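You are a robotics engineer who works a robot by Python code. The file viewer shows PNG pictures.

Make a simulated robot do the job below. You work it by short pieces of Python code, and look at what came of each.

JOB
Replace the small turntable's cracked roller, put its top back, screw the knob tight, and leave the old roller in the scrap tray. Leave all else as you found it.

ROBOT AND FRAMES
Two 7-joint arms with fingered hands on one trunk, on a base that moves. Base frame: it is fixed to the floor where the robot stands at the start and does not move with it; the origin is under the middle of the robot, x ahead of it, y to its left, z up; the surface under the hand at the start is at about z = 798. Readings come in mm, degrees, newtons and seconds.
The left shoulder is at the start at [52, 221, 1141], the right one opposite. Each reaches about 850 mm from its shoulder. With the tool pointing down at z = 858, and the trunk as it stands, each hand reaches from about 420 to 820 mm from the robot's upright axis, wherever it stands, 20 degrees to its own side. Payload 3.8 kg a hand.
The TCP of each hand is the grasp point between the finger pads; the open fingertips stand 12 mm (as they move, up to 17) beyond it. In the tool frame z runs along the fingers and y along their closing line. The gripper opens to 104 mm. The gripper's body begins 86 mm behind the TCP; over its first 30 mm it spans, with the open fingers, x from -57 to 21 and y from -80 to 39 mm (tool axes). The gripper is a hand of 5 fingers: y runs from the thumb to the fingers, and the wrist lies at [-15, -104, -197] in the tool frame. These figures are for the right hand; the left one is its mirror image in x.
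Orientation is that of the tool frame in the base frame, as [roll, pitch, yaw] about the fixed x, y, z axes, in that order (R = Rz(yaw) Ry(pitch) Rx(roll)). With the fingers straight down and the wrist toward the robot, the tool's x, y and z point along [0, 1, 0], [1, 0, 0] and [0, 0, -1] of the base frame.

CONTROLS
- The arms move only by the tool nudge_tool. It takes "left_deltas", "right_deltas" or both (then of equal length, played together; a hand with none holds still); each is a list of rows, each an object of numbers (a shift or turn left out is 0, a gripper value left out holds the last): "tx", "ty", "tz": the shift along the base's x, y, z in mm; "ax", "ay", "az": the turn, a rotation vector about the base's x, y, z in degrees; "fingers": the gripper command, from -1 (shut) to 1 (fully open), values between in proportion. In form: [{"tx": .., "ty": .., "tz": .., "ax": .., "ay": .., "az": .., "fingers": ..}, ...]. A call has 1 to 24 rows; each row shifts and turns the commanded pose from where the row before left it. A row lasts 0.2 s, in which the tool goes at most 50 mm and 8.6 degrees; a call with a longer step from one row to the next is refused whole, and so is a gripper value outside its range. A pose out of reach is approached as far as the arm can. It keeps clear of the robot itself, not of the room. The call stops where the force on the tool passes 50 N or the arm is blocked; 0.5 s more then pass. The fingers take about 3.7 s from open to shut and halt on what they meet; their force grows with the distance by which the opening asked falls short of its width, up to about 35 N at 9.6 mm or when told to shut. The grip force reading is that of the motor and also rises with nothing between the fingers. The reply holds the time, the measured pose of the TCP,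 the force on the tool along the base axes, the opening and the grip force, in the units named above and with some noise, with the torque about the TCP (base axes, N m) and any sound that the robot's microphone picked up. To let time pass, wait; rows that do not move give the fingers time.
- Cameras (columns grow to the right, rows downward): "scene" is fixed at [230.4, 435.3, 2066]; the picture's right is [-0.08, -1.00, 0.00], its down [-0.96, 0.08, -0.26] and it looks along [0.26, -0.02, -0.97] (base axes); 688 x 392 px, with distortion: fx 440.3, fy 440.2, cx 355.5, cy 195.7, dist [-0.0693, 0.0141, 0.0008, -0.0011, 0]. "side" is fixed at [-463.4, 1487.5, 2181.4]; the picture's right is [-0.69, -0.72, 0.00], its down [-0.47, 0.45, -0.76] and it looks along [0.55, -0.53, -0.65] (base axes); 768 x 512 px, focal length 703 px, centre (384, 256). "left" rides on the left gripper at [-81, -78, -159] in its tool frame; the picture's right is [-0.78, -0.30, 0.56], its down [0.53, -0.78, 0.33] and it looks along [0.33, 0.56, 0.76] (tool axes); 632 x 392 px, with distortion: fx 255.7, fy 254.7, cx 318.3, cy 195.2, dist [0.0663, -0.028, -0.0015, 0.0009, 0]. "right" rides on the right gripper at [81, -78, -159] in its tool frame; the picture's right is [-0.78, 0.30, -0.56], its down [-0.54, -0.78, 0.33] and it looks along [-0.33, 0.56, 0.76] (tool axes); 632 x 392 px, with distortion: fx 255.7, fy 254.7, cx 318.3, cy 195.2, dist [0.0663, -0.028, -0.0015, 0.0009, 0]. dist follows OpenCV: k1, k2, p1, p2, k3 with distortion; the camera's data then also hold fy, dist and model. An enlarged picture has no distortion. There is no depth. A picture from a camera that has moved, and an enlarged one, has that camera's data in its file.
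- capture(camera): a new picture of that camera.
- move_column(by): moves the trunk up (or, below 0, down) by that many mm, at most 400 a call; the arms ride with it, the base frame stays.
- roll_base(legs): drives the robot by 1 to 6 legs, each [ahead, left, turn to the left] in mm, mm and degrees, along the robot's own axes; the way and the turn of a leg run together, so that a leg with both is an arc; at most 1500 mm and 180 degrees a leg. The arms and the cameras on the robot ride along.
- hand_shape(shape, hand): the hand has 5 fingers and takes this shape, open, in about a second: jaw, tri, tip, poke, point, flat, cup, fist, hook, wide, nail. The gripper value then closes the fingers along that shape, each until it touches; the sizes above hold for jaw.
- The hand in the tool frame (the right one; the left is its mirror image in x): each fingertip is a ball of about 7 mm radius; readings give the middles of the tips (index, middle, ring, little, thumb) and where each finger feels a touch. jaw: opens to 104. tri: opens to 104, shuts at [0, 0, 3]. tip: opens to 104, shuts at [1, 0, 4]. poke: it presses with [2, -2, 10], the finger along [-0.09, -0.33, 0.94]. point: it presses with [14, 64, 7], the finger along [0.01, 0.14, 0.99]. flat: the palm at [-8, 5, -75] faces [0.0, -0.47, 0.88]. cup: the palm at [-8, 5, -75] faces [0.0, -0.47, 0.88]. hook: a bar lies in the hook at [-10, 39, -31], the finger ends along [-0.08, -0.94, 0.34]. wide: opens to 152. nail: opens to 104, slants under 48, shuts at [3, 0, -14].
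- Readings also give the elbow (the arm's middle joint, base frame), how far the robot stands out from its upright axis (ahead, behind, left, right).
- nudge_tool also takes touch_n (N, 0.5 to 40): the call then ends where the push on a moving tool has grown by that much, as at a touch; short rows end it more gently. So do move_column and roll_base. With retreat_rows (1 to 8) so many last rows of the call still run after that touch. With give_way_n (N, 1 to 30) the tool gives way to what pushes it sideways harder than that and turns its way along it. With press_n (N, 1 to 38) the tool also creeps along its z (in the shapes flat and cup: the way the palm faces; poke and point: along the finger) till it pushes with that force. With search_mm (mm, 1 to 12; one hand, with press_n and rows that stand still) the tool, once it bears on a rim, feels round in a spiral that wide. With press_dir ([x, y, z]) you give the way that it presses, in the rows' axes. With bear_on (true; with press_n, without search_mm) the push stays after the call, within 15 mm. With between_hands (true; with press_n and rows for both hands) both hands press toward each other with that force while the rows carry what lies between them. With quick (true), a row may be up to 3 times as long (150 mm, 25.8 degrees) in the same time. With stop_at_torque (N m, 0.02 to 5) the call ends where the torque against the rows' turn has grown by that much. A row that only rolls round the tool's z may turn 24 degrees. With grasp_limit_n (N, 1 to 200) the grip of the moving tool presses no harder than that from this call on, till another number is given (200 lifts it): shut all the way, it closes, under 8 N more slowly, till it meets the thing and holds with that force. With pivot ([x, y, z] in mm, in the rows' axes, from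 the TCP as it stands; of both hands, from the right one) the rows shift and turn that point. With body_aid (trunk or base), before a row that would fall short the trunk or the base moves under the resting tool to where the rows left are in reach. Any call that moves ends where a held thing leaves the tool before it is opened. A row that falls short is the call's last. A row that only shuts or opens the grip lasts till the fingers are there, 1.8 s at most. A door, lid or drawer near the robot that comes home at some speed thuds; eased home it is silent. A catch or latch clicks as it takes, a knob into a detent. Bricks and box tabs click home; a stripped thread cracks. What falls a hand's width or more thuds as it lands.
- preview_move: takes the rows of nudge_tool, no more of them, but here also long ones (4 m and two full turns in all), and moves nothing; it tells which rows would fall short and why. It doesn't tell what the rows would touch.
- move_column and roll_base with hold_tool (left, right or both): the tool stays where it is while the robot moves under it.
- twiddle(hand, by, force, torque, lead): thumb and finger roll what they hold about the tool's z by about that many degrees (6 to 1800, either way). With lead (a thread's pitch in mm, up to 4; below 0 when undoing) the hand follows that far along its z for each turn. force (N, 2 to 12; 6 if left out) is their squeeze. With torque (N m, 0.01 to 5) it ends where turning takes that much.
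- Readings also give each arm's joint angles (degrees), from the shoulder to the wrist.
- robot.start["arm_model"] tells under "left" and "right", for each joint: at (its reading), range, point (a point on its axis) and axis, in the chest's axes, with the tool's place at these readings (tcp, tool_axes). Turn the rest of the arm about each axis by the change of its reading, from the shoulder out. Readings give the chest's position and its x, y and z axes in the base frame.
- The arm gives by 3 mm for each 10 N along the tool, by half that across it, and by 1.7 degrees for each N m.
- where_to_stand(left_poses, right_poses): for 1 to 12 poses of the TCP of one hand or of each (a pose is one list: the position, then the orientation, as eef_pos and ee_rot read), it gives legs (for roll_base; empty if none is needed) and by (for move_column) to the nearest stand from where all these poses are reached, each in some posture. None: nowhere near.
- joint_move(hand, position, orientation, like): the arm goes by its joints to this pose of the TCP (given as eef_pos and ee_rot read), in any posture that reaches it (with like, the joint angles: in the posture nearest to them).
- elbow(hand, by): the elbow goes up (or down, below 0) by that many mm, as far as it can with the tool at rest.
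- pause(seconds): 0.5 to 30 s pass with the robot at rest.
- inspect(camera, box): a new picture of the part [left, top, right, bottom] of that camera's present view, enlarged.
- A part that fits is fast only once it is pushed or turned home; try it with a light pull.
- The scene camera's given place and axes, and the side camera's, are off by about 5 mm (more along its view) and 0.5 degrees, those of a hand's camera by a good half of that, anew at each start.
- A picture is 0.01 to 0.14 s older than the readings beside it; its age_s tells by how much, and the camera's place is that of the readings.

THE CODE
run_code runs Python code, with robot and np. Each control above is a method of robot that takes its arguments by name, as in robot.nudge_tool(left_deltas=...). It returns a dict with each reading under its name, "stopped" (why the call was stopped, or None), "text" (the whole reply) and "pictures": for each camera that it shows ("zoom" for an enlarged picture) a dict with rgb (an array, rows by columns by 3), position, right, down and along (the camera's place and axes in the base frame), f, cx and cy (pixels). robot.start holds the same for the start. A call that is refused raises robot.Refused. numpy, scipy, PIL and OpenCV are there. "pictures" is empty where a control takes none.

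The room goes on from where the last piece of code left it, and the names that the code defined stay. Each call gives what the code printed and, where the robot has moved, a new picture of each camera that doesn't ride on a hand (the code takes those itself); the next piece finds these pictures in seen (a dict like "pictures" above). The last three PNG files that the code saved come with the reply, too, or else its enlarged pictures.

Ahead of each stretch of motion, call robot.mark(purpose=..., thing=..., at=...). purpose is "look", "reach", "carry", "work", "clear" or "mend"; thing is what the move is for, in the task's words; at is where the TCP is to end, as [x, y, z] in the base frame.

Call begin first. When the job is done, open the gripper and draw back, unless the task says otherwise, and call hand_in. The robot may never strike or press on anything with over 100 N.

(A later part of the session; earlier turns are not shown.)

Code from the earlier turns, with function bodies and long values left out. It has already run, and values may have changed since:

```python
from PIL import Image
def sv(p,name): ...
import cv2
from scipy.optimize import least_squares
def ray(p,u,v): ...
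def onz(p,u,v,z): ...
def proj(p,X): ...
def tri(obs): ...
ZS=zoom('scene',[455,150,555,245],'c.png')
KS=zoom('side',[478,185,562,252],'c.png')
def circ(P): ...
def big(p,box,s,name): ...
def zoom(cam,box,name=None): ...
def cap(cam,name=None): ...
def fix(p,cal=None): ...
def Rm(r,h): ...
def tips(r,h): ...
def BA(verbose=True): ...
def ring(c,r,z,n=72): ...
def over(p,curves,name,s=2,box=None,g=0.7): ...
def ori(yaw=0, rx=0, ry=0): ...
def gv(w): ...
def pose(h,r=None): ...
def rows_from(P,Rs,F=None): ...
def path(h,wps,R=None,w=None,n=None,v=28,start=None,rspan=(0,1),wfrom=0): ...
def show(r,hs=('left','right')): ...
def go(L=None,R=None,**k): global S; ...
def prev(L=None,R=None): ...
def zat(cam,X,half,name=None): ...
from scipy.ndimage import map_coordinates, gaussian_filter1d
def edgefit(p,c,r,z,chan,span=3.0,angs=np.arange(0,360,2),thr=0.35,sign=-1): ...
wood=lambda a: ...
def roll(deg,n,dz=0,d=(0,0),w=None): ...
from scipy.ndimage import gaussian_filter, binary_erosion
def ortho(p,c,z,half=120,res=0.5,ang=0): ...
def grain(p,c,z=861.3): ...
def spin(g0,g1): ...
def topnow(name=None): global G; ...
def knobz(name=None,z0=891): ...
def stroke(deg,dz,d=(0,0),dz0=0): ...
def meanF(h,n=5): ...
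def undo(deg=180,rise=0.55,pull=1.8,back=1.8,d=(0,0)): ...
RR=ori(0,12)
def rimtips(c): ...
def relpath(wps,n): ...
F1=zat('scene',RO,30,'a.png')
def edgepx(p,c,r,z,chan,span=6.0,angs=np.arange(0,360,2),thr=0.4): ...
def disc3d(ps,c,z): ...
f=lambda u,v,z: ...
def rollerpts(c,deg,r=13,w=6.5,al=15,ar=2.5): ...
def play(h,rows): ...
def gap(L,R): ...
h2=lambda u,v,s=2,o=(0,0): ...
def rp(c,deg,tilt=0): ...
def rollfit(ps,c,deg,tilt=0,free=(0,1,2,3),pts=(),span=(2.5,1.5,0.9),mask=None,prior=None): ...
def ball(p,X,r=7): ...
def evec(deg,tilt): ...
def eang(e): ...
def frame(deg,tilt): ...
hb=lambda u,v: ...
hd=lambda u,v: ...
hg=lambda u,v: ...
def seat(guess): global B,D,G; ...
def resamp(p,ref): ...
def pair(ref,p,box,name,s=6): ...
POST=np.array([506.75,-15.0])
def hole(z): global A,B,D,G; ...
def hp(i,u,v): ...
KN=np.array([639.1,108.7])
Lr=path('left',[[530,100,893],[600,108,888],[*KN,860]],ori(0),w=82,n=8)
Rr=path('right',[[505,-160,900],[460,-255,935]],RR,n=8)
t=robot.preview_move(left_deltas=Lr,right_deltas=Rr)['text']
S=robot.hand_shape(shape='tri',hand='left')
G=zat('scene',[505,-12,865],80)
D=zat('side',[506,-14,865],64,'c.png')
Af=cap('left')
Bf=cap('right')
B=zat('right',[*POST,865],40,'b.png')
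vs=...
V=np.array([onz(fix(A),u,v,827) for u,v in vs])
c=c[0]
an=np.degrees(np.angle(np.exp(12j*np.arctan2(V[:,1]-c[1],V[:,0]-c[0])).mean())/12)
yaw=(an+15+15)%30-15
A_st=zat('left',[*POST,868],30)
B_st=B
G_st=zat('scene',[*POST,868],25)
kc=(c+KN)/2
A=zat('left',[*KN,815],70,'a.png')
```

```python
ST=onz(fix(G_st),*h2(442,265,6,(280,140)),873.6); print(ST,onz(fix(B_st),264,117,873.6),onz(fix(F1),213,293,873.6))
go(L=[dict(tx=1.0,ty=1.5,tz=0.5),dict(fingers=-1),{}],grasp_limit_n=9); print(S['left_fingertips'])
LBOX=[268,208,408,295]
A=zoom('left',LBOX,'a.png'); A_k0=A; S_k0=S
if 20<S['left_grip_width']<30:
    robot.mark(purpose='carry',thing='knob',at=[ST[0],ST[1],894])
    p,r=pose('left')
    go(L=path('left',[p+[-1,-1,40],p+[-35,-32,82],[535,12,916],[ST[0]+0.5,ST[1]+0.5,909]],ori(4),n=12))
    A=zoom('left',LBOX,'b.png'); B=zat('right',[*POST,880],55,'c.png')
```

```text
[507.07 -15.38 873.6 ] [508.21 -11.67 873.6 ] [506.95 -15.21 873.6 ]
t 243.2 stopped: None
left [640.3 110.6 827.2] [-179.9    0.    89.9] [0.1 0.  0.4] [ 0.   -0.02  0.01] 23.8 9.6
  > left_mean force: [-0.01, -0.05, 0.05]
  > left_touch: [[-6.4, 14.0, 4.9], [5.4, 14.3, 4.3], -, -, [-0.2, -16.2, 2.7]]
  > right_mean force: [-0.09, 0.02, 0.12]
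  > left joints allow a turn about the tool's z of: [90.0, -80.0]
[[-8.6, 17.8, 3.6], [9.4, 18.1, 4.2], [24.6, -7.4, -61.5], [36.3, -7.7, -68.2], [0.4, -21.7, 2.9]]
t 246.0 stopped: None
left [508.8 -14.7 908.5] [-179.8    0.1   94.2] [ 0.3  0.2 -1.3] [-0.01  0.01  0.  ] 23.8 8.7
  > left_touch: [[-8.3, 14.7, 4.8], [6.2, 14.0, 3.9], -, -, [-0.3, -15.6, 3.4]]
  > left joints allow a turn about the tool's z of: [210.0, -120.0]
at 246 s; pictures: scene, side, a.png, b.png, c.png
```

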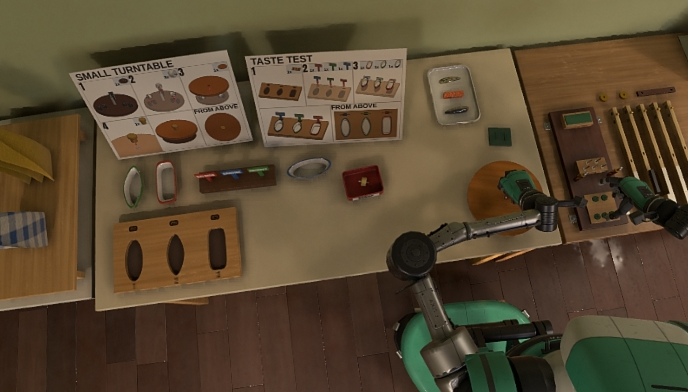

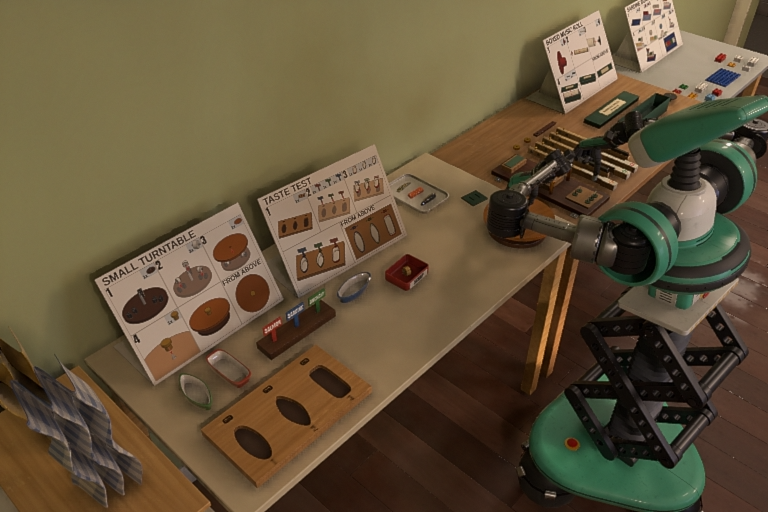

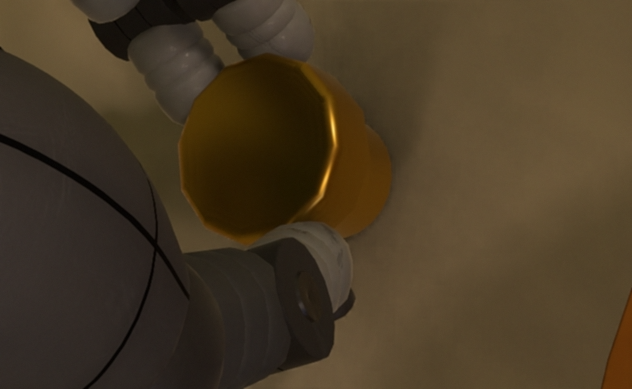

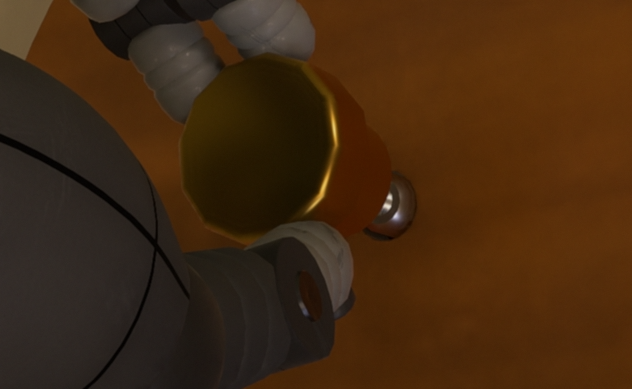

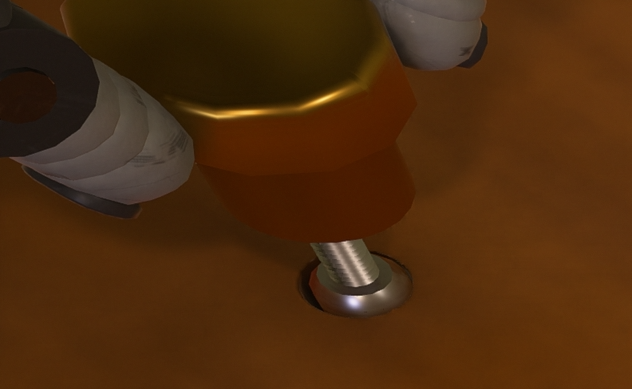

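```python
def enh(p,box,s,name,g=0.55,gain=1.5):
    a=np.asarray(p['rgb'])[box[1]:box[3],box[0]:box[2]]/255.; Image.fromarray(cv2.resize(((a*gain).clip(0,1)**g*255).astype(np.uint8),None,fx=s,fy=s,interpolation=cv2.INTER_CUBIC)).save(name)
A2=zat('left',[*POST,875],32); enh(A2,(100,0,560,389),2,'a.png'); enh(B,(170,90,450,340),4,'b.png'); B3=zat('right',[*POST,895],75,'c.png')
```

```text
at 246 s; pictures: a.png, b.png, c.png
```

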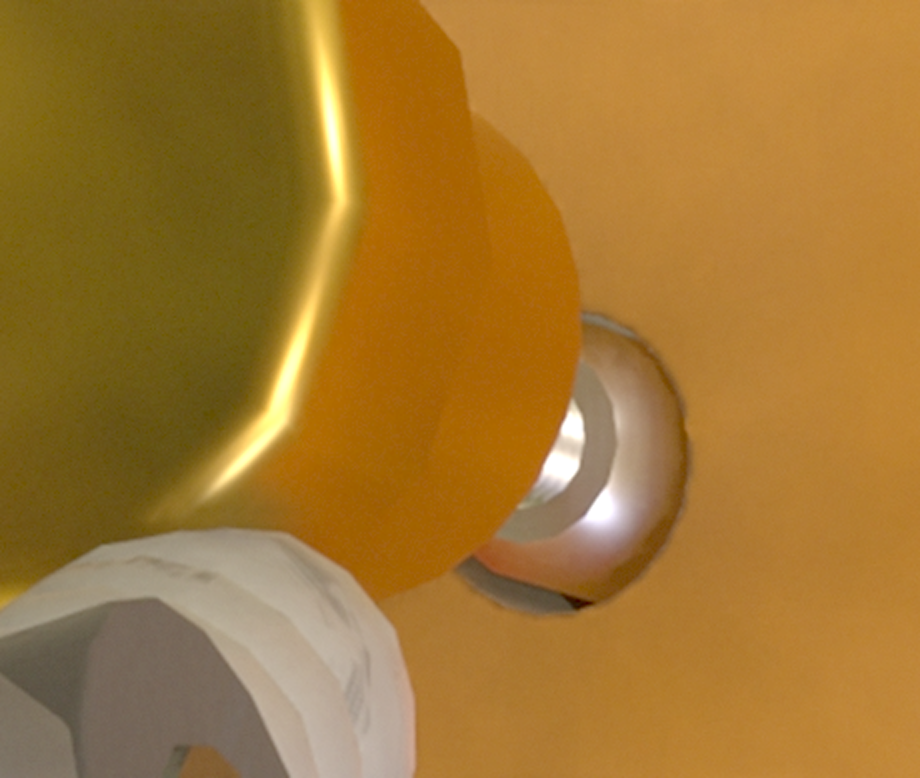

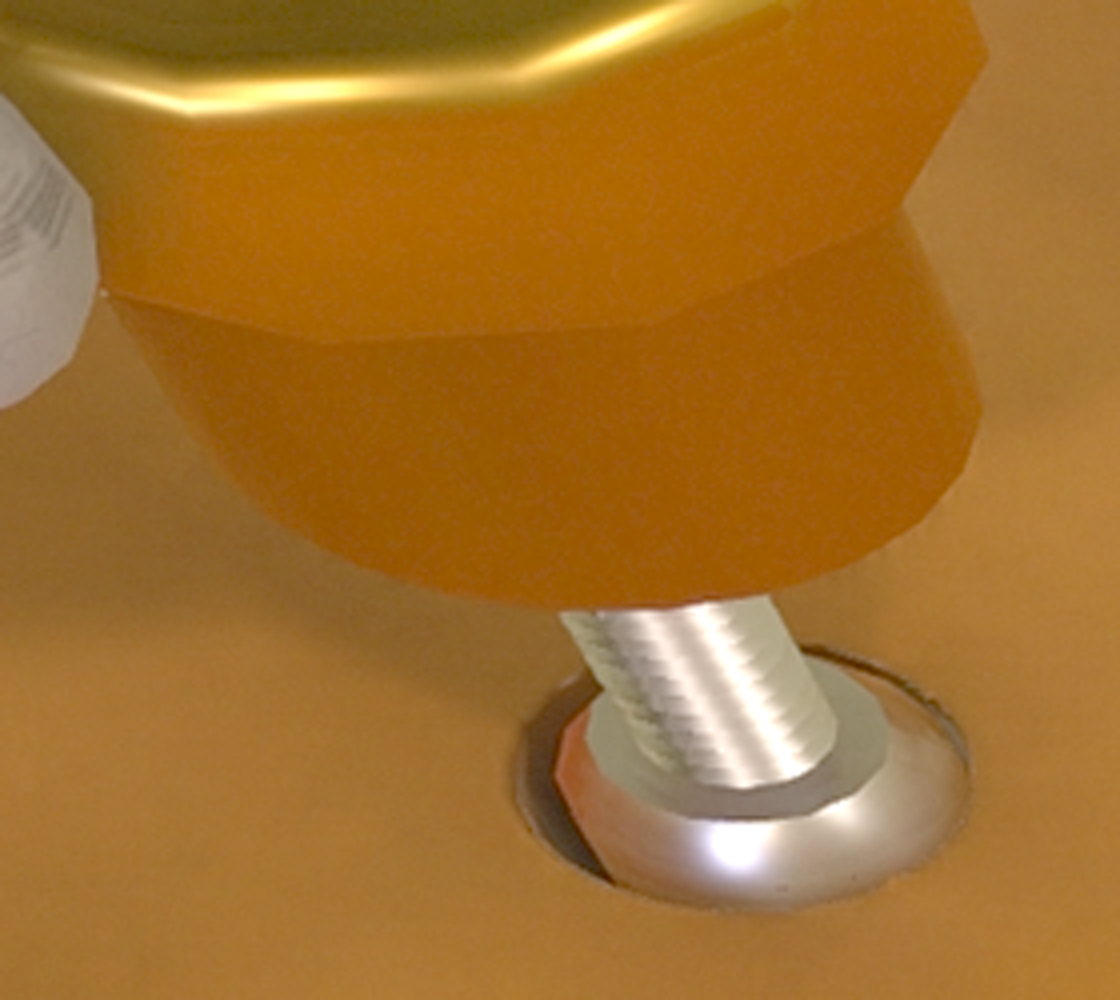

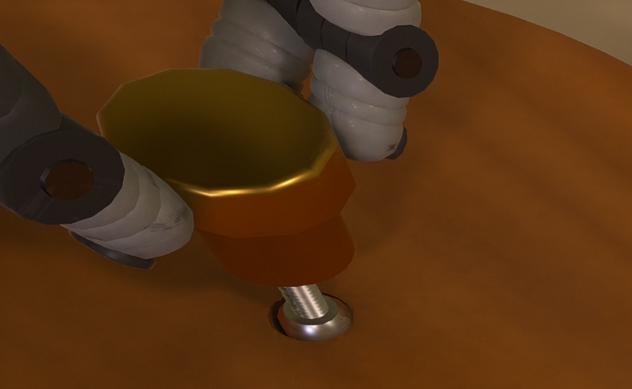

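```python
def cfit(P,r):
    P=np.array(P); c=circ(P); s=least_squares(lambda x:np.linalg.norm(P[:,:2]-x,axis=1)-r,c[0]); return s.x,round(float(c[1]),2)
nA=[h2(*x,2,(100,0)) for x in [(482,117),(522,152),(558,208),(578,282),(579,350),(562,422),(522,502),(470,558),(400,595)]]
sA=[h2(*x,2,(100,0)) for x in [(590,369),(610,402),(617,440),(607,482),(580,520),(545,540),(505,541)]]
nB=[h2(*x,4,(170,90)) for x in [(982,405),(965,468),(918,523),(840,570),(760,596),(560,610),(440,594),(340,555),(260,505)]]
sB=[h2(*x,4,(170,90)) for x in [(586,732),(597,770),(643,803),(720,819),(810,811),(880,768),(887,728),(855,686)]]
for z in (878,880,882):
    a=cfit([onz(fix(A2),*x,z) for x in nA],11); b=cfit([onz(fix(A2),*x,862.5) for x in sA],4.3); c=cfit([onz(fix(B),*x,z) for x in nB],11); d=cfit([onz(fix(B),*x,862.5) for x in sB],4.3)
    print(z,'L',a[0]-b[0],a,b,'R',c[0]-d[0],c,d)
```

```text
878 L [ 2.21 -0.05] (array([509.46, -13.49]), 11.3) (array([507.25, -13.44]), 4.46) R [2.82 1.25] (array([509.84, -12.08]), 11.05) (array([507.02, -13.33]), 4.44)
880 L [ 1.51 -0.82] (array([508.76, -14.26]), 11.18) (array([507.25, -13.44]), 4.46) R [ 1.8  -0.35] (array([508.82, -13.68]), 10.96) (array([507.02, -13.33]), 4.44)
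882 L [ 0.81 -1.6 ] (array([508.06, -15.04]), 11.06) (array([507.25, -13.44]), 4.46) R [ 0.79 -1.95] (array([507.81, -15.28]), 10.86) (array([507.02, -13.33]), 4.44)
at 246 s; pictures: none, as the robot has not moved
```

```python
go(L=[dict(tx=-1.1,ty=1.1,tz=-2)]+[dict(tz=-2)]*5+[dict(tz=-1.5)]*4,touch_n=2.5)
A=zoom('left',LBOX,'b.png'); B3=zat('right',[*POST,885],75,'c.png')
```

```text
t 248.4 stopped: stopped in row 10 (left hand): the force on the tool changed by as much as was asked; the commanded pose now lies on the row's line, as far along as the tool got
left [507.9 -12.6 894.1] [-179.8    0.1   94.2] [ 1.5  0.7 -1.1] [ 0.03 -0.06 -0.01] 23.8 8.5
  > left_touch: [[-7.9, 13.8, 5.0], [5.9, 14.5, 4.4], -, -, [-1.0, -15.4, 2.6]]
  > left joints allow a turn about the tool's z of: [220.0, -110.0]
  > stopped in row 10 (left hand): the force on the tool changed by as much as was asked; the commanded pose now lies on the row's line, as far along as the tool got
at 248 s; pictures: scene, side, b.png, c.png
```

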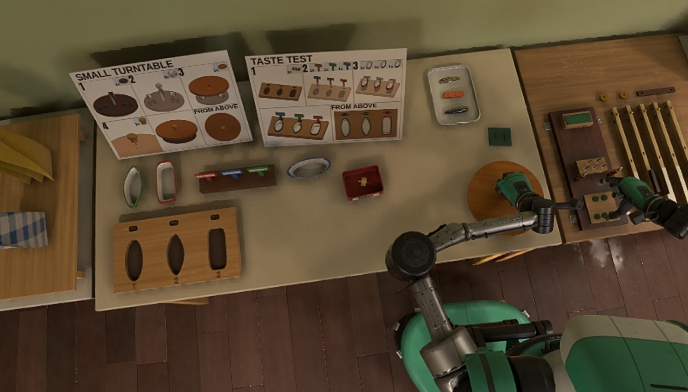

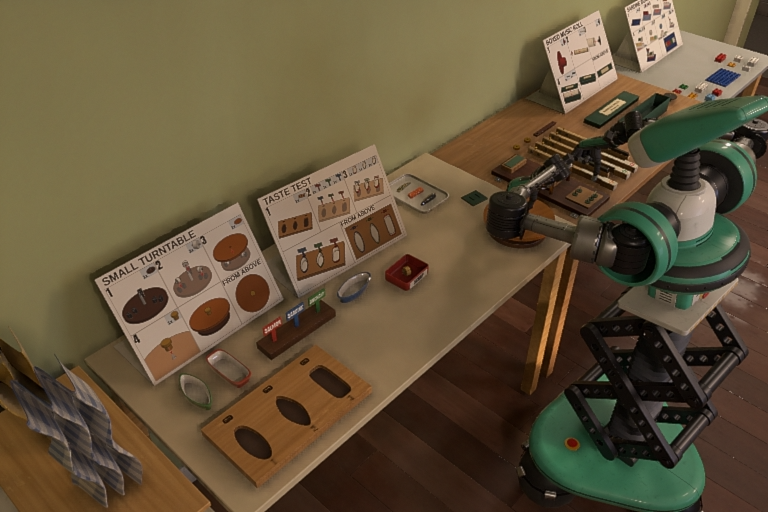

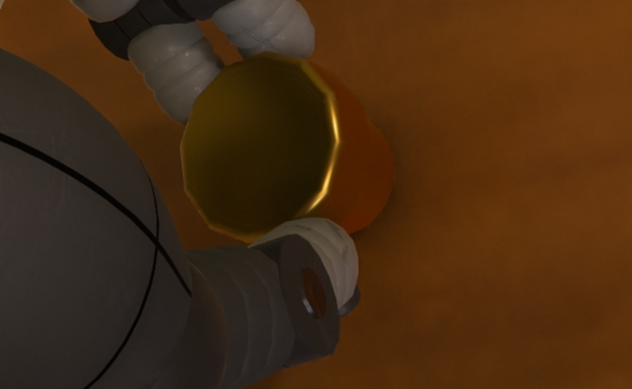

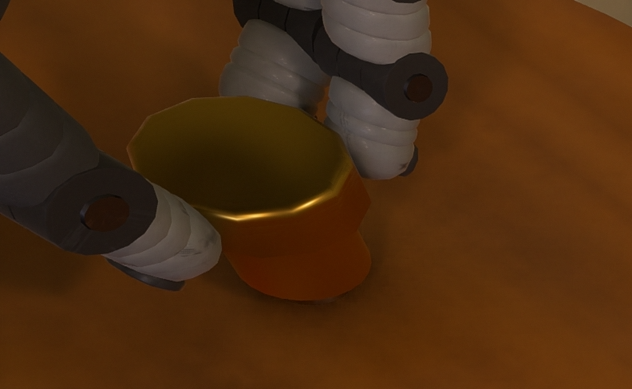

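```python
robot.mark(purpose='work',thing='knob',at=[507,-14,890])
KB=B3
def kz():
    p=zat('right',[*POST,885],75); q=fix(p); a=np.asarray(p['rgb']).astype(float); ch=gaussian_filter((a[...,1]-a[...,2])/(a[...,0]+10),1); out=[]
    for t in np.radians(np.arange(85,146,5)):
        zz=np.arange(886,899,0.05); uv=proj(q,np.c_[np.tile(np.array([507.02,-13.33])+15.4*np.array([np.cos(t),np.sin(t)]),(len(zz),1)),zz])
        g=gaussian_filter1d(map_coordinates(ch,[uv[:,1],uv[:,0]],order=1),6,order=1,mode='nearest'); out.append(zz[np.argmin(g)])
    sv(p,'c.png'); return round(float(np.median(out)),2),round(float(np.std(out)),2)
print('knob top',kz())
r=roll(-180,14,-0.5,(-0.8,-0.9)); r[0]['tz']-=0.8; r[1]['tz']-=0.6
go(L=r,stop_at_torque=0.12); done=180
def regrip(deg=180,dz=0,d=(0,0),f=9):
    go(L=[dict(fingers=gv(42))]+roll(deg,max(3,int(np.ceil(deg/16.5))),dz,d)+[dict(fingers=-1)],grasp_limit_n=f)
    return not S['stopped'] and 19<S['left_grip_width']<32
if not S['stopped']:
    regrip(dz=0.5); print('knob top',kz())
A=zoom('left',LBOX,'b.png')
```

```text
knob top (893.9, 2.79)
t 251.7 stopped: None
left [505.6 -16.5 893.2] [179.7  -0.6 -85.8] [2.2 0.  1.4] [-0.01 -0.04  0.06] 22.4 9.0
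  > left_touch: [[-6.9, 13.3, 3.8], [5.6, 11.9, 3.5], -, -, [-1.3, -17.3, 3.8]]
  > left joints allow a turn about the tool's z of: [40.0, -290.0]
t 257.1 stopped: None
left [506.  -16.6 893.4] [180.    0.1  94.1] [ 0.  -0.7  0.2] [0.01 0.   0.01] 23.4 9.3
  > left_touch: [[-5.8, 15.1, 5.3], [6.9, 16.5, 4.3], -, -, [-0.1, -14.1, 2.2]]
  > left joints allow a turn about the tool's z of: [220.0, -110.0]
knob top (893.4, 1.94)
at 257 s; pictures: scene, side, c.png, b.png
```

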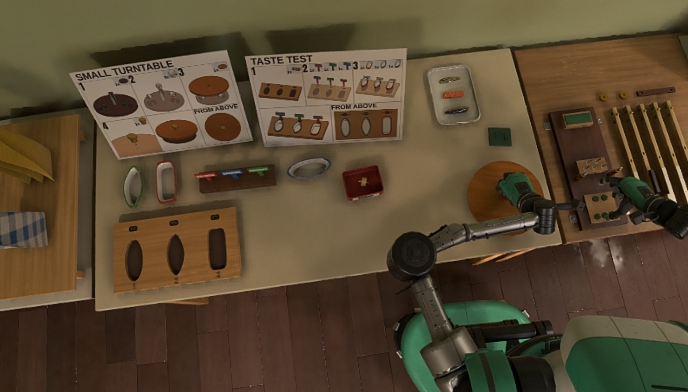

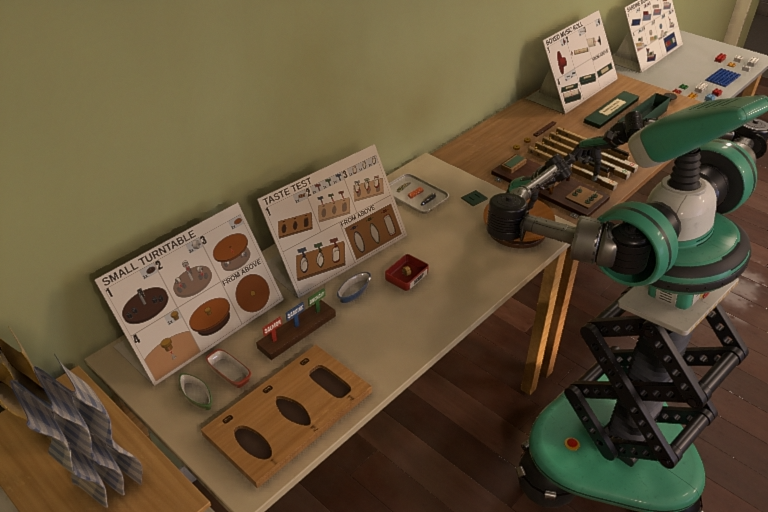

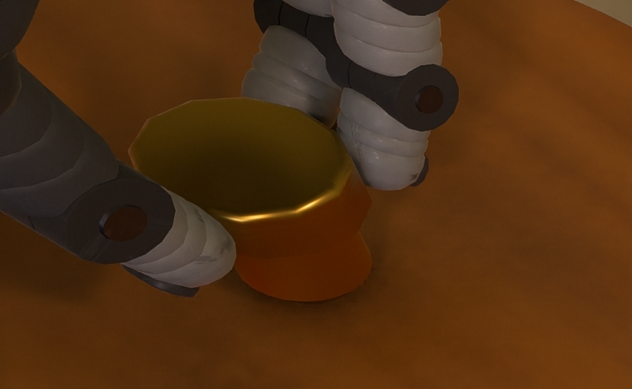

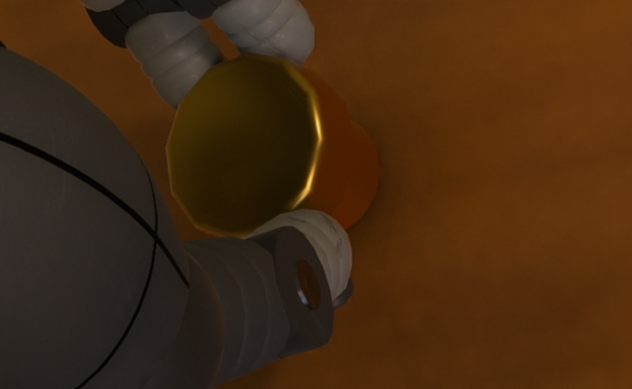

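```python
AX=np.array([506.7,-14.2])
for i in range(6):
    e=(AX-pose('left')[0][:2]); e=e*0.7 if np.linalg.norm(e)>1.2 else e*0
    go(L=roll(-180,13,-0.8,e),stop_at_torque=0.12)
    if S['stopped']: break
    done+=180
    if not regrip(dz=0.3): break
    print('==',done,'knob top',kz())
A=zoom('left',LBOX,'b.png'); topnow()
```

```text
t 260.2 stopped: None
left [506.4 -12.5 892.3] [179.8  -0.9 -85.8] [3.4 1.6 0.7] [ 0.01 -0.05 -0.01] 23.3 9.0
  > left_touch: [[-6.9, 12.7, 4.6], [6.4, 14.6, 4.3], -, -, [-0.2, -15.6, 4.0]]
  > left joints allow a turn about the tool's z of: [40.0, -290.0]
t 266.1 stopped: None
left [506.4 -13.4 891.6] [179.9   0.   94.1] [ 1.6  0.4 -0.9] [-0.03 -0.03  0.03] 25.3 9.1
  > left_touch: [[-8.0, 14.9, 4.9], [6.7, 14.2, 4.2], -, -, [-0.2, -14.9, 3.2]]
  > left joints allow a turn about the tool's z of: [220.0, -110.0]
== 360 knob top (892.9, 1.4)
t 269.2 stopped: None
left [505.  -14.  890.6] [179.9  -0.5 -86. ] [ 3.3 -2.7  0.8] [-0.02 -0.04  0.03] 25.6 9.1
  > left_touch: [[-6.8, 13.5, 4.0], [6.4, 13.3, 3.3], -, -, [-0.6, -16.1, 2.8]]
  > left joints allow a turn about the tool's z of: [40.0, -290.0]
t 274.7 stopped: None
left [506.7 -12.4 890.4] [180.    0.1  93.9] [ 2.6 -0.7  0.3] [-0.02 -0.04 -0.04] 25.8 6.9
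  > left_touch: [[-7.4, 15.0, 4.3], [6.2, 14.9, 4.0], -, -, [-0.8, -15.1, 3.7]]
  > left joints allow a turn about the tool's z of: [220.0, -110.0]
== 540 knob top (892.5, 0.37)
t 277.9 stopped: None
left [504.2 -14.7 890.9] [179.7  -0.3 -86. ] [3.  1.3 1.2] [-0.01 -0.06  0.01] 25.5 9.2
  > left_touch: [[-6.9, 13.3, 3.9], [7.2, 12.2, 4.3], -, -, [-1.8, -17.4, 3.3]]
  > left joints allow a turn about the tool's z of: [40.0, -290.0]
t 283.3 stopped: None
left [504.2 -14.3 890.6] [-180.    -0.1   94. ] [-0.3 -0.6 -0.6] [ 0.01 -0.04  0.  ] 26.3 7.2
  > left_touch: [[-7.4, 15.0, 4.4], [6.3, 16.3, 4.3], -, -, [-0.4, -13.7, 2.8]]
  > left joints allow a turn about the tool's z of: [220.0, -110.0]
== 720 knob top (892.25, 0.38)
t 286.3 stopped: None
left [506.9 -14.2 888. ] [179.9  -0.5 -85.7] [1.  2.4 1.3] [0.01 0.   0.01] 25.0 9.0
  > left_touch: [[-7.3, 15.2, 3.6], [5.6, 14.7, 4.1], -, -, [-1.8, -14.5, 4.2]]
  > left joints allow a turn about the tool's z of: [40.0, -290.0]
t 291.4 stopped: None
left [506.6 -14.4 888. ] [180.   -0.1  94. ] [0.3 0.2 1. ] [-0.02 -0.02 -0.01] 22.3 7.9
  > left_touch: [[-6.5, 13.3, 5.6], [6.2, 14.3, 4.3], -, -, [0.2, -16.4, 3.9]]
  > left joints allow a turn about the tool's z of: [220.0, -110.0]
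== 900 knob top (891.7, 0.46)
t 294.5 stopped: None
left [506.3 -13.2 889. ] [-179.8   -0.1  -85.6] [-2.4  1.6  0.7] [0.01 0.03 0.06] 22.4 9.6
  > left_touch: [[-7.5, 14.7, 5.1], [6.2, 14.5, 4.7], -, -, [-0.1, -15.0, 3.5]]
  > left joints allow a turn about the tool's z of: [40.0, -290.0]
t 299.8 stopped: None
left [506.7 -15.  887.1] [180.    0.   94.4] [0.8 0.7 1.1] [ 0.02 -0.03  0.  ] 25.0 7.3
  > left_touch: [[-6.0, 14.6, 4.6], [6.8, 14.1, 3.7], -, -, [0.9, -16.1, 2.7]]
  > left joints allow a turn about the tool's z of: [220.0, -110.0]
== 1080 knob top (891.1, 0.5)
t 302.9 stopped: None
left [507.5 -13.1 887.6] [-179.9   -0.4  -85.6] [-1.9  3.4  1.7] [0.03 0.03 0.01] 24.1 8.9
  > left_touch: [[-6.5, 14.2, 3.5], [7.2, 14.2, 4.1], -, -, [-0.5, -15.0, 2.9]]
  > left joints allow a turn about the tool's z of: [40.0, -290.0]
t 308.4 stopped: None
left [506.1 -14.  886.1] [-179.8   -0.1   94.2] [ 0.1  0.5 -0.5] [-0.01 -0.04  0.  ] 24.4 8.8
  > left_touch: [[-5.6, 14.8, 4.7], [6.4, 13.4, 4.1], -, -, [0.7, -14.9, 2.4]]
  > left joints allow a turn about the tool's z of: [220.0, -110.0]
== 1260 knob top (890.65, 0.42)
top (array([505.66, -14.29, 109.88]), 141, 0.1063962910395162) spin [0.62 1.  ]
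at 308 s; pictures: scene, side, c.png, b.png
```

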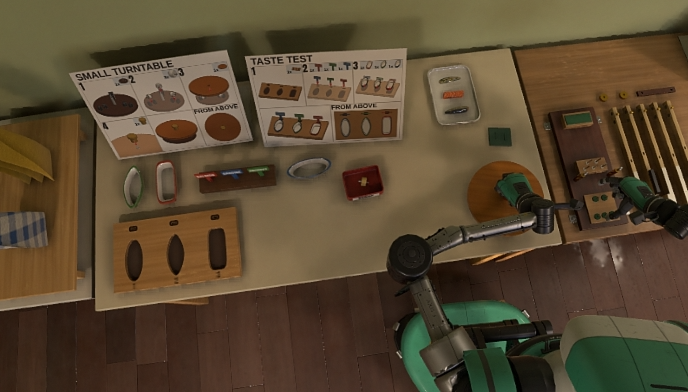

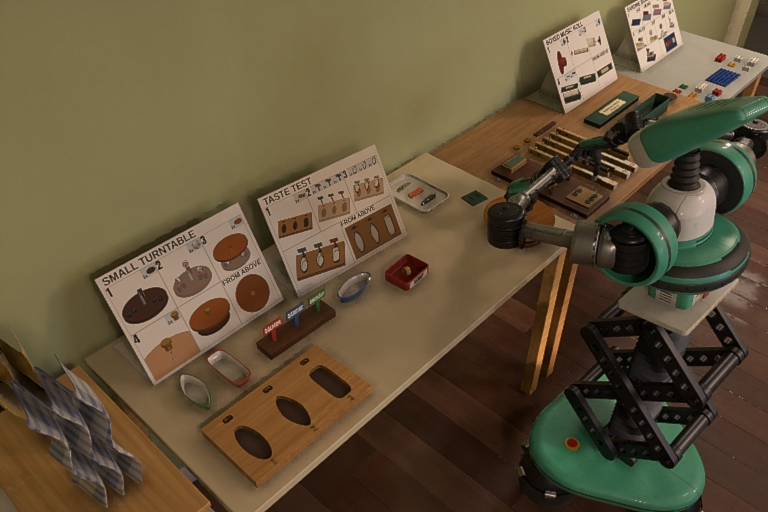

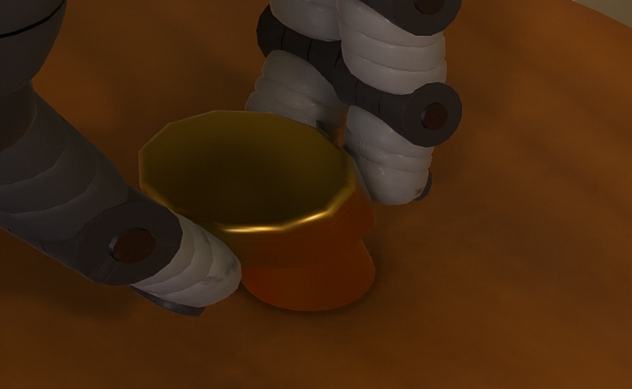

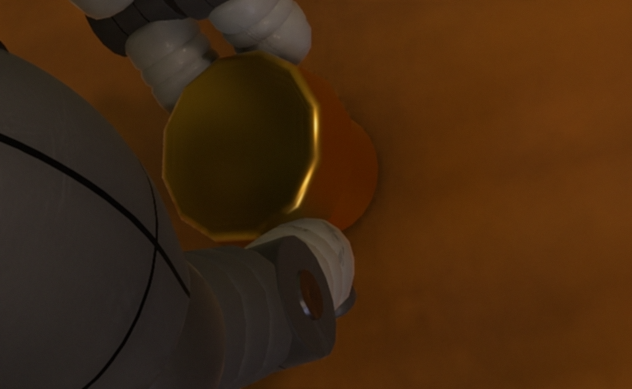

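```python
go(L=roll(-180,20,0.2),stop_at_torque=0.1)
if not S['stopped']:
    done+=180
    if regrip(dz=2.0):
        print('==',done,'knob top',kz())
        go(L=roll(-180,24,-0.2),stop_at_torque=0.1)
A=zoom('left',LBOX,'b.png'); topnow(); print(S['left_fingertips'])
```

```text
t 312.8 stopped: None
left [508.2 -14.4 886.7] [179.8  -0.3 -85.4] [-0.2  1.8 -0.9] [0.01 0.01 0.06] 25.2 9.2
  > left_touch: [[-6.4, 14.4, 4.6], [6.8, 14.4, 3.5], -, -, [-0.1, -14.6, 3.5]]
  > left joints allow a turn about the tool's z of: [40.0, -290.0]
t 318.1 stopped: None
left [506.7 -13.8 888.8] [179.8   0.   94.1] [ 0.  -0.1 -1.1] [-0.01 -0.06  0.02] 23.4 8.6
  > left_touch: [[-6.4, 13.6, 5.5], [6.9, 14.3, 4.3], -, -, [-0.4, -16.3, 3.6]]
  > left joints allow a turn about the tool's z of: [220.0, -110.0]
== 1440 knob top (889.5, 2.75)
t 319.6 stopped: stopped in row 4 (left hand): the torque grew by the amount asked; the commanded pose is now the measured one
left [507.2 -13.4 888.7] [-179.8   -0.2   79.3] [-1.4 -0.6  0. ] [ 0.02 -0.01  0.11] 23.7 8.9
  > left_touch: [[-7.0, 13.9, 3.6], [7.0, 13.3, 3.7], -, -, [-2.0, -15.6, 2.8]]
  > left joints allow a turn about the tool's z of: [200.0, -130.0]
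  > stopped in row 4 (left hand): the torque grew by the amount asked; the commanded pose is now the measured one
top (array([505.98, -14.5 , 109.87]), 149, 0.1109897179027115) spin [0.52 0.5 ]
[[-9.0, 17.9, 4.6], [8.6, 18.6, 3.3], [25.3, -4.8, -64.7], [37.4, -6.0, -71.4], [-2.1, -20.9, 3.3]]
at 320 s; pictures: scene, side, c.png, b.png
```

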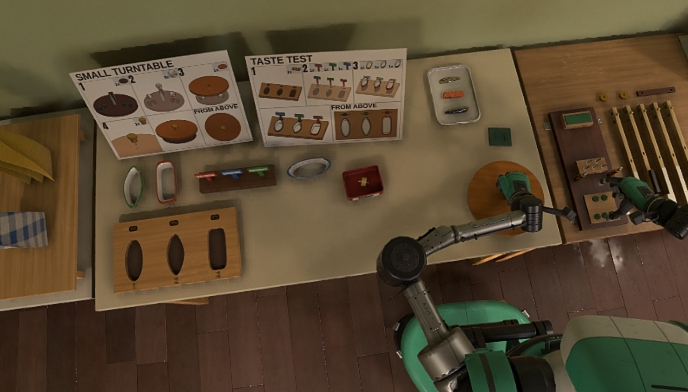

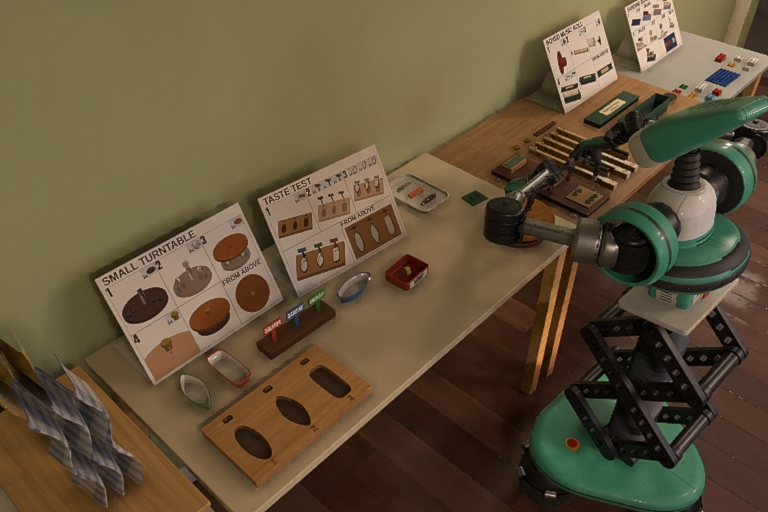

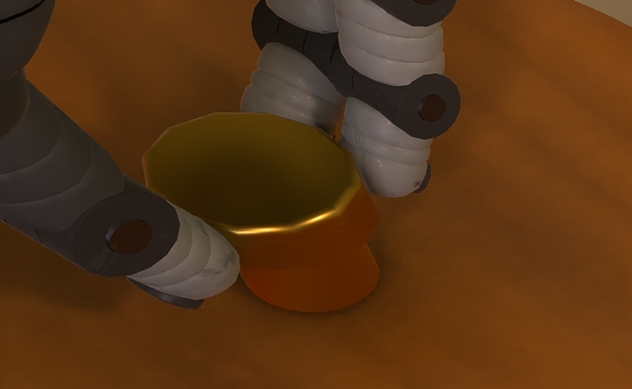

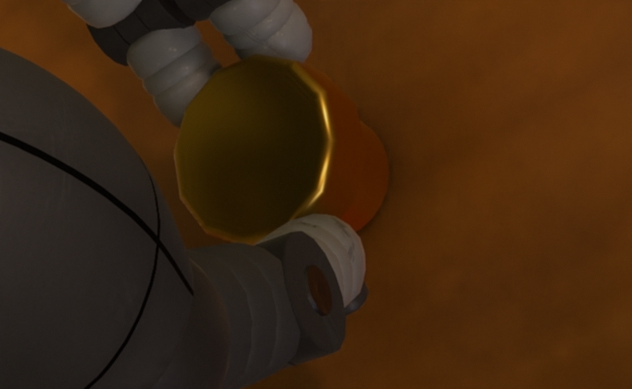

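```python
def kang(p,z=890.2):
    q=fix(p); a=np.asarray(p['rgb']).astype(float); ch=gaussian_filter((a[...,1]-a[...,2])/(a[...,0]+10),0.8); c=np.array([507.0,-13.8])
    for it in range(3):
        th=np.radians(np.arange(0,360,1.5)); rr=np.arange(13,19,0.03); R_=[];Gs=[]
        for t in th:
            uv=proj(q,np.c_[c[0]+rr*np.cos(t),c[1]+rr*np.sin(t),np.full(len(rr),z)]); g=gaussian_filter1d(map_coordinates(ch,[uv[:,1],uv[:,0]],order=1),6,order=1,mode='nearest'); R_.append(rr[np.argmin(g)]);Gs.append(-g.min())
        R_=np.array(R_); k=np.array(Gs)>np.percentile(Gs,30); M=np.c_[np.ones(len(th)),np.cos(th),np.sin(th),np.cos(2*th),np.sin(2*th),np.cos(3*th),np.sin(3*th),np.cos(12*th),np.sin(12*th)]
        s=least_squares(lambda x:(M@x-R_)[k],np.r_[15.6,np.zeros(8)],loss='soft_l1',f_scale=0.1).x; c=c+s[1:3]
    return c.round(2),round(float(np.degrees(np.arctan2(s[8],s[7]))/12%30),1),round(float(np.hypot(s[7],s[8])),2)
print(kang(A))
go(L=[dict(fingers=-1),{}]+roll(-12,5,-1.2),grasp_limit_n=23,stop_at_torque=0.3); print(S['left_fingertips'])
A=zoom('left',LBOX,'b.png'); print(kang(A)); topnow()
```

```text
(array([507.27, -13.69]), 25.9, 0.16)
t 321.3 stopped: None
left [507.2 -12.9 888.3] [-179.9   -0.3   67.7] [-1.   1.1  2.7] [0.01 0.01 0.23] 20.9 23.0
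  > left_touch: [[-8.0, 14.4, 3.8], [6.9, 14.2, 3.3], -, -, [-1.4, -14.6, 3.9]]
  > left joints allow a turn about the tool's z of: [190.0, -140.0]
[[-9.0, 17.9, 4.6], [10.3, 17.1, 3.6], [25.3, -4.8, -64.7], [37.1, -5.9, -69.9], [-1.7, -19.9, 3.6]]
(array([507.89, -14.37]), 16.7, 0.2)
top (array([505.96, -14.54, 109.89]), 159, 0.10301695245499332) spin [0.47 1.  ]
at 321 s; pictures: scene, side, b.png
```

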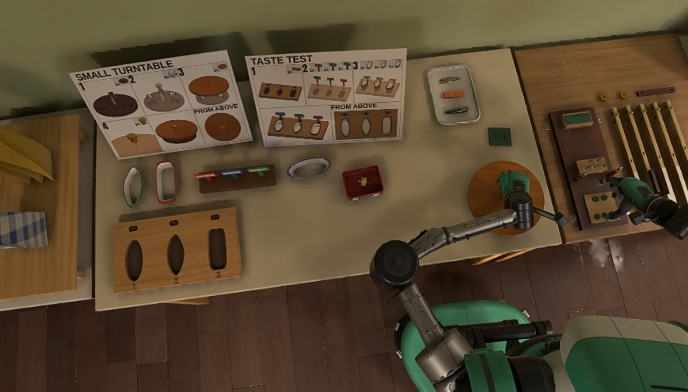

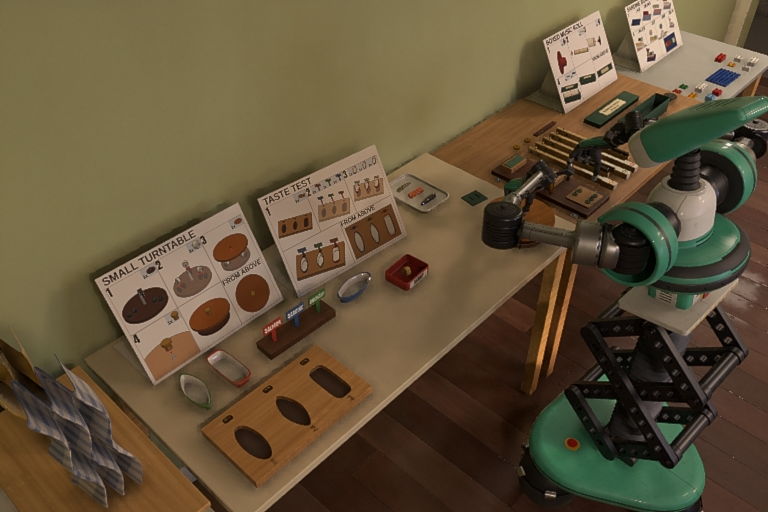

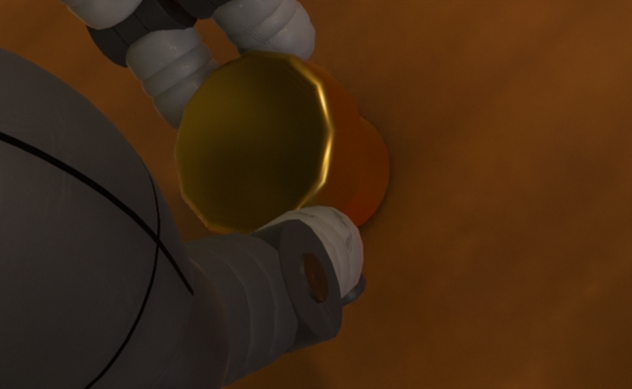

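```python
go(L=roll(-12,5,-0.5,(0,-0.3)),stop_at_torque=0.2); print(S['left_fingertips'])
A=zoom('left',LBOX,'b.png'); print(kang(A)); topnow()
```

```text
t 322.6 stopped: None
left [507.6 -13.3 888.3] [180.   -0.4  55.9] [-0.6 -0.6  3.7] [ 0.   -0.02  0.29] 21.0 22.8
  > left_touch: [[-7.0, 13.9, 3.9], [6.9, 12.5, 3.6], -, -, [-2.0, -15.4, 3.4]]
  > left joints allow a turn about the tool's z of: [180.0, -150.0]
[[-7.7, 18.8, 3.8], [9.5, 17.3, 3.5], [25.3, -4.8, -64.7], [37.2, -6.2, -71.2], [-1.7, -19.9, 3.6]]
(array([507.54, -14.5 ]), 6.4, 0.21)
top (array([505.96, -14.54, 109.9 ]), 159, 0.10177340347331665) spin [0.64 0.5 ]
at 323 s; pictures: scene, side, b.png
```

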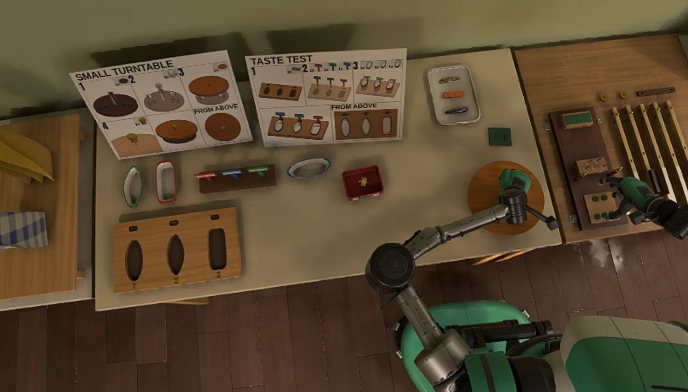

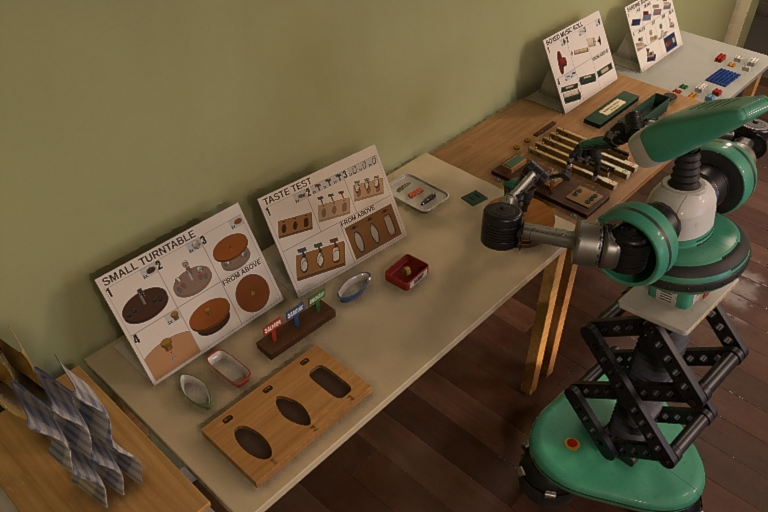

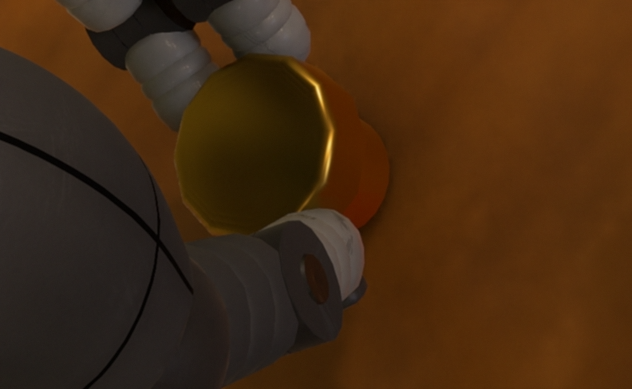

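```python
go(L=roll(-12,5,-0.4),stop_at_torque=0.16); print(S['left_fingertips'])
A=zoom('left',LBOX,'b.png'); print(kang(A)); topnow()
```

```text
t 323.8 stopped: stopped in row 4 (left hand): the torque grew by the amount asked; the commanded pose is now the measured one
left [508.2 -13.6 888.1] [-180.    -0.4   50.1] [-1.6  0.8  1.3] [0.02 0.05 0.35] 20.8 23.1
  > left_touch: [[-5.7, 13.2, 5.1], [8.3, 13.4, 3.8], -, -, [-2.2, -16.1, 3.1]]
  > left joints allow a turn about the tool's z of: [170.0, -160.0]
  > stopped in row 4 (left hand): the torque grew by the amount asked; the commanded pose is now the measured one
[[-9.4, 17.8, 4.1], [9.0, 17.0, 3.5], [25.3, -4.8, -64.7], [37.2, -6.2, -71.2], [-2.5, -20.9, 3.6]]
(array([505.92, -13.47]), 5.3, 0.21)
top (array([505.96, -14.54, 109.9 ]), 155, 0.097780204297365) spin [0.71 0.5 ]
at 324 s; pictures: scene, side, b.png
```

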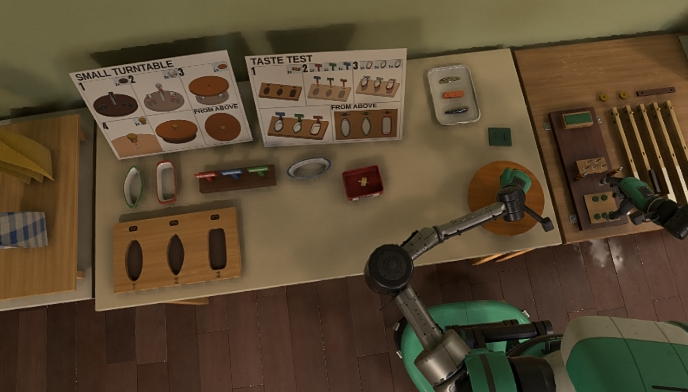

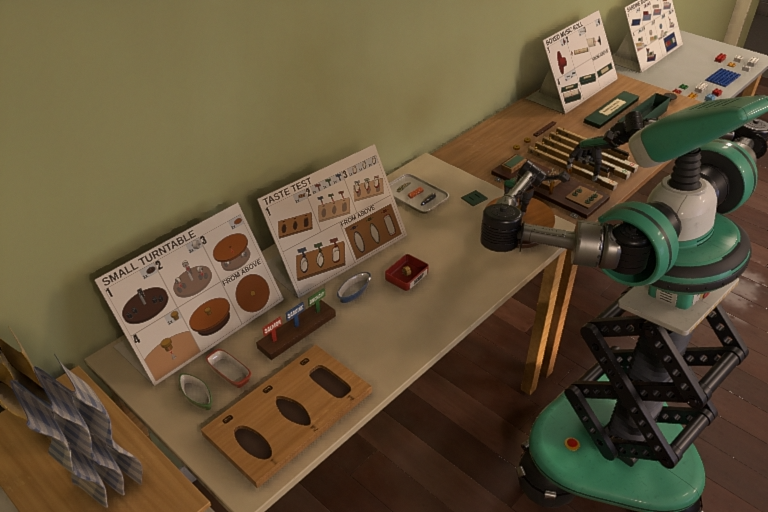

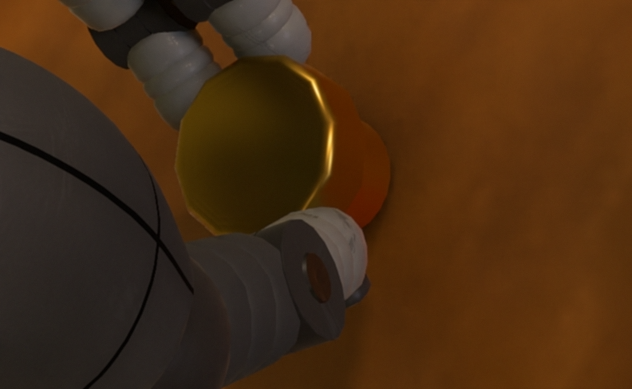

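```python
robot.mark(purpose='clear',thing='knob',at=[500,230,990])
go(L=[dict(fingers=gv(44))],grasp_limit_n=200)
p,r=pose('left')
Lr=path('left',[p+[0,2,40],[505,90,975],[500,230,990]],ori(-15),w=104,n=11)
Rr=path('right',[[455,-250,990]],ori(0,4),w=104,n=11)
t=robot.preview_move(left_deltas=Lr,right_deltas=Rr)['text']; print(t.split('\n')[0])
go(L=Lr,R=Rr)
G=zat('scene',[505,-12,865],80); D=zoom('side',[478,185,562,252],'a.png'); Af=cap('left');Bf=cap('right')
dd=disc3d([Af,Bf,G,D],POST,861.3); disc3d([G,D],POST,861.3); disc3d([ZS,KS],[502.7,-8.7],861.3)
G2=zoom('scene',[330,105,560,250],'b.png'); D2=zoom('side',[370,240,450,305],'c.png')
```

```text
t 325.5 stopped: None
left [508.7 -13.2 887.6] [-180.    -0.4   49.4] [ 0.4 -0.1 -0.5] [0.04 0.05 0.02] 43.1 0.2
  > left_mean force: [-0.44, 0.06, 0.46]
  > right_mean force: [-0.17, -0.05, 0.03]
  > left joints allow a turn about the tool's z of: [170.0, -160.0]
every row is in reach
t 328.2 stopped: None
left [497.9 229.1 990.8] [179.8   0.3  75. ] [-0.3 -0.2  0.4] [ 0.04  0.01 -0.01] 97.6 0.2
right [ 455.1 -250.   991.7] [-179.6   -3.9   90.1] [-0.6  0.7  0.1] [ 0.    0.02 -0.01] 97.0 0.1
  > left joints allow a turn about the tool's z of: [190.0, -150.0]
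  > right joints allow a turn about the tool's z of: [140.0, -210.0]
disc centre [506.09 -13.82 862.6 ] rise over 110 mm in x,y [-1.   -0.52] res 0.2066576311962791
disc centre [505.97 -13.81 862.25] rise over 110 mm in x,y [-0.69 -0.91] res 0.14651794257846973
disc centre [502.79  -8.67 861.59] rise over 110 mm in x,y [-0.24  0.23] res 0.1124361210694147
at 329 s; pictures: scene, side, a.png, b.png, c.png
```

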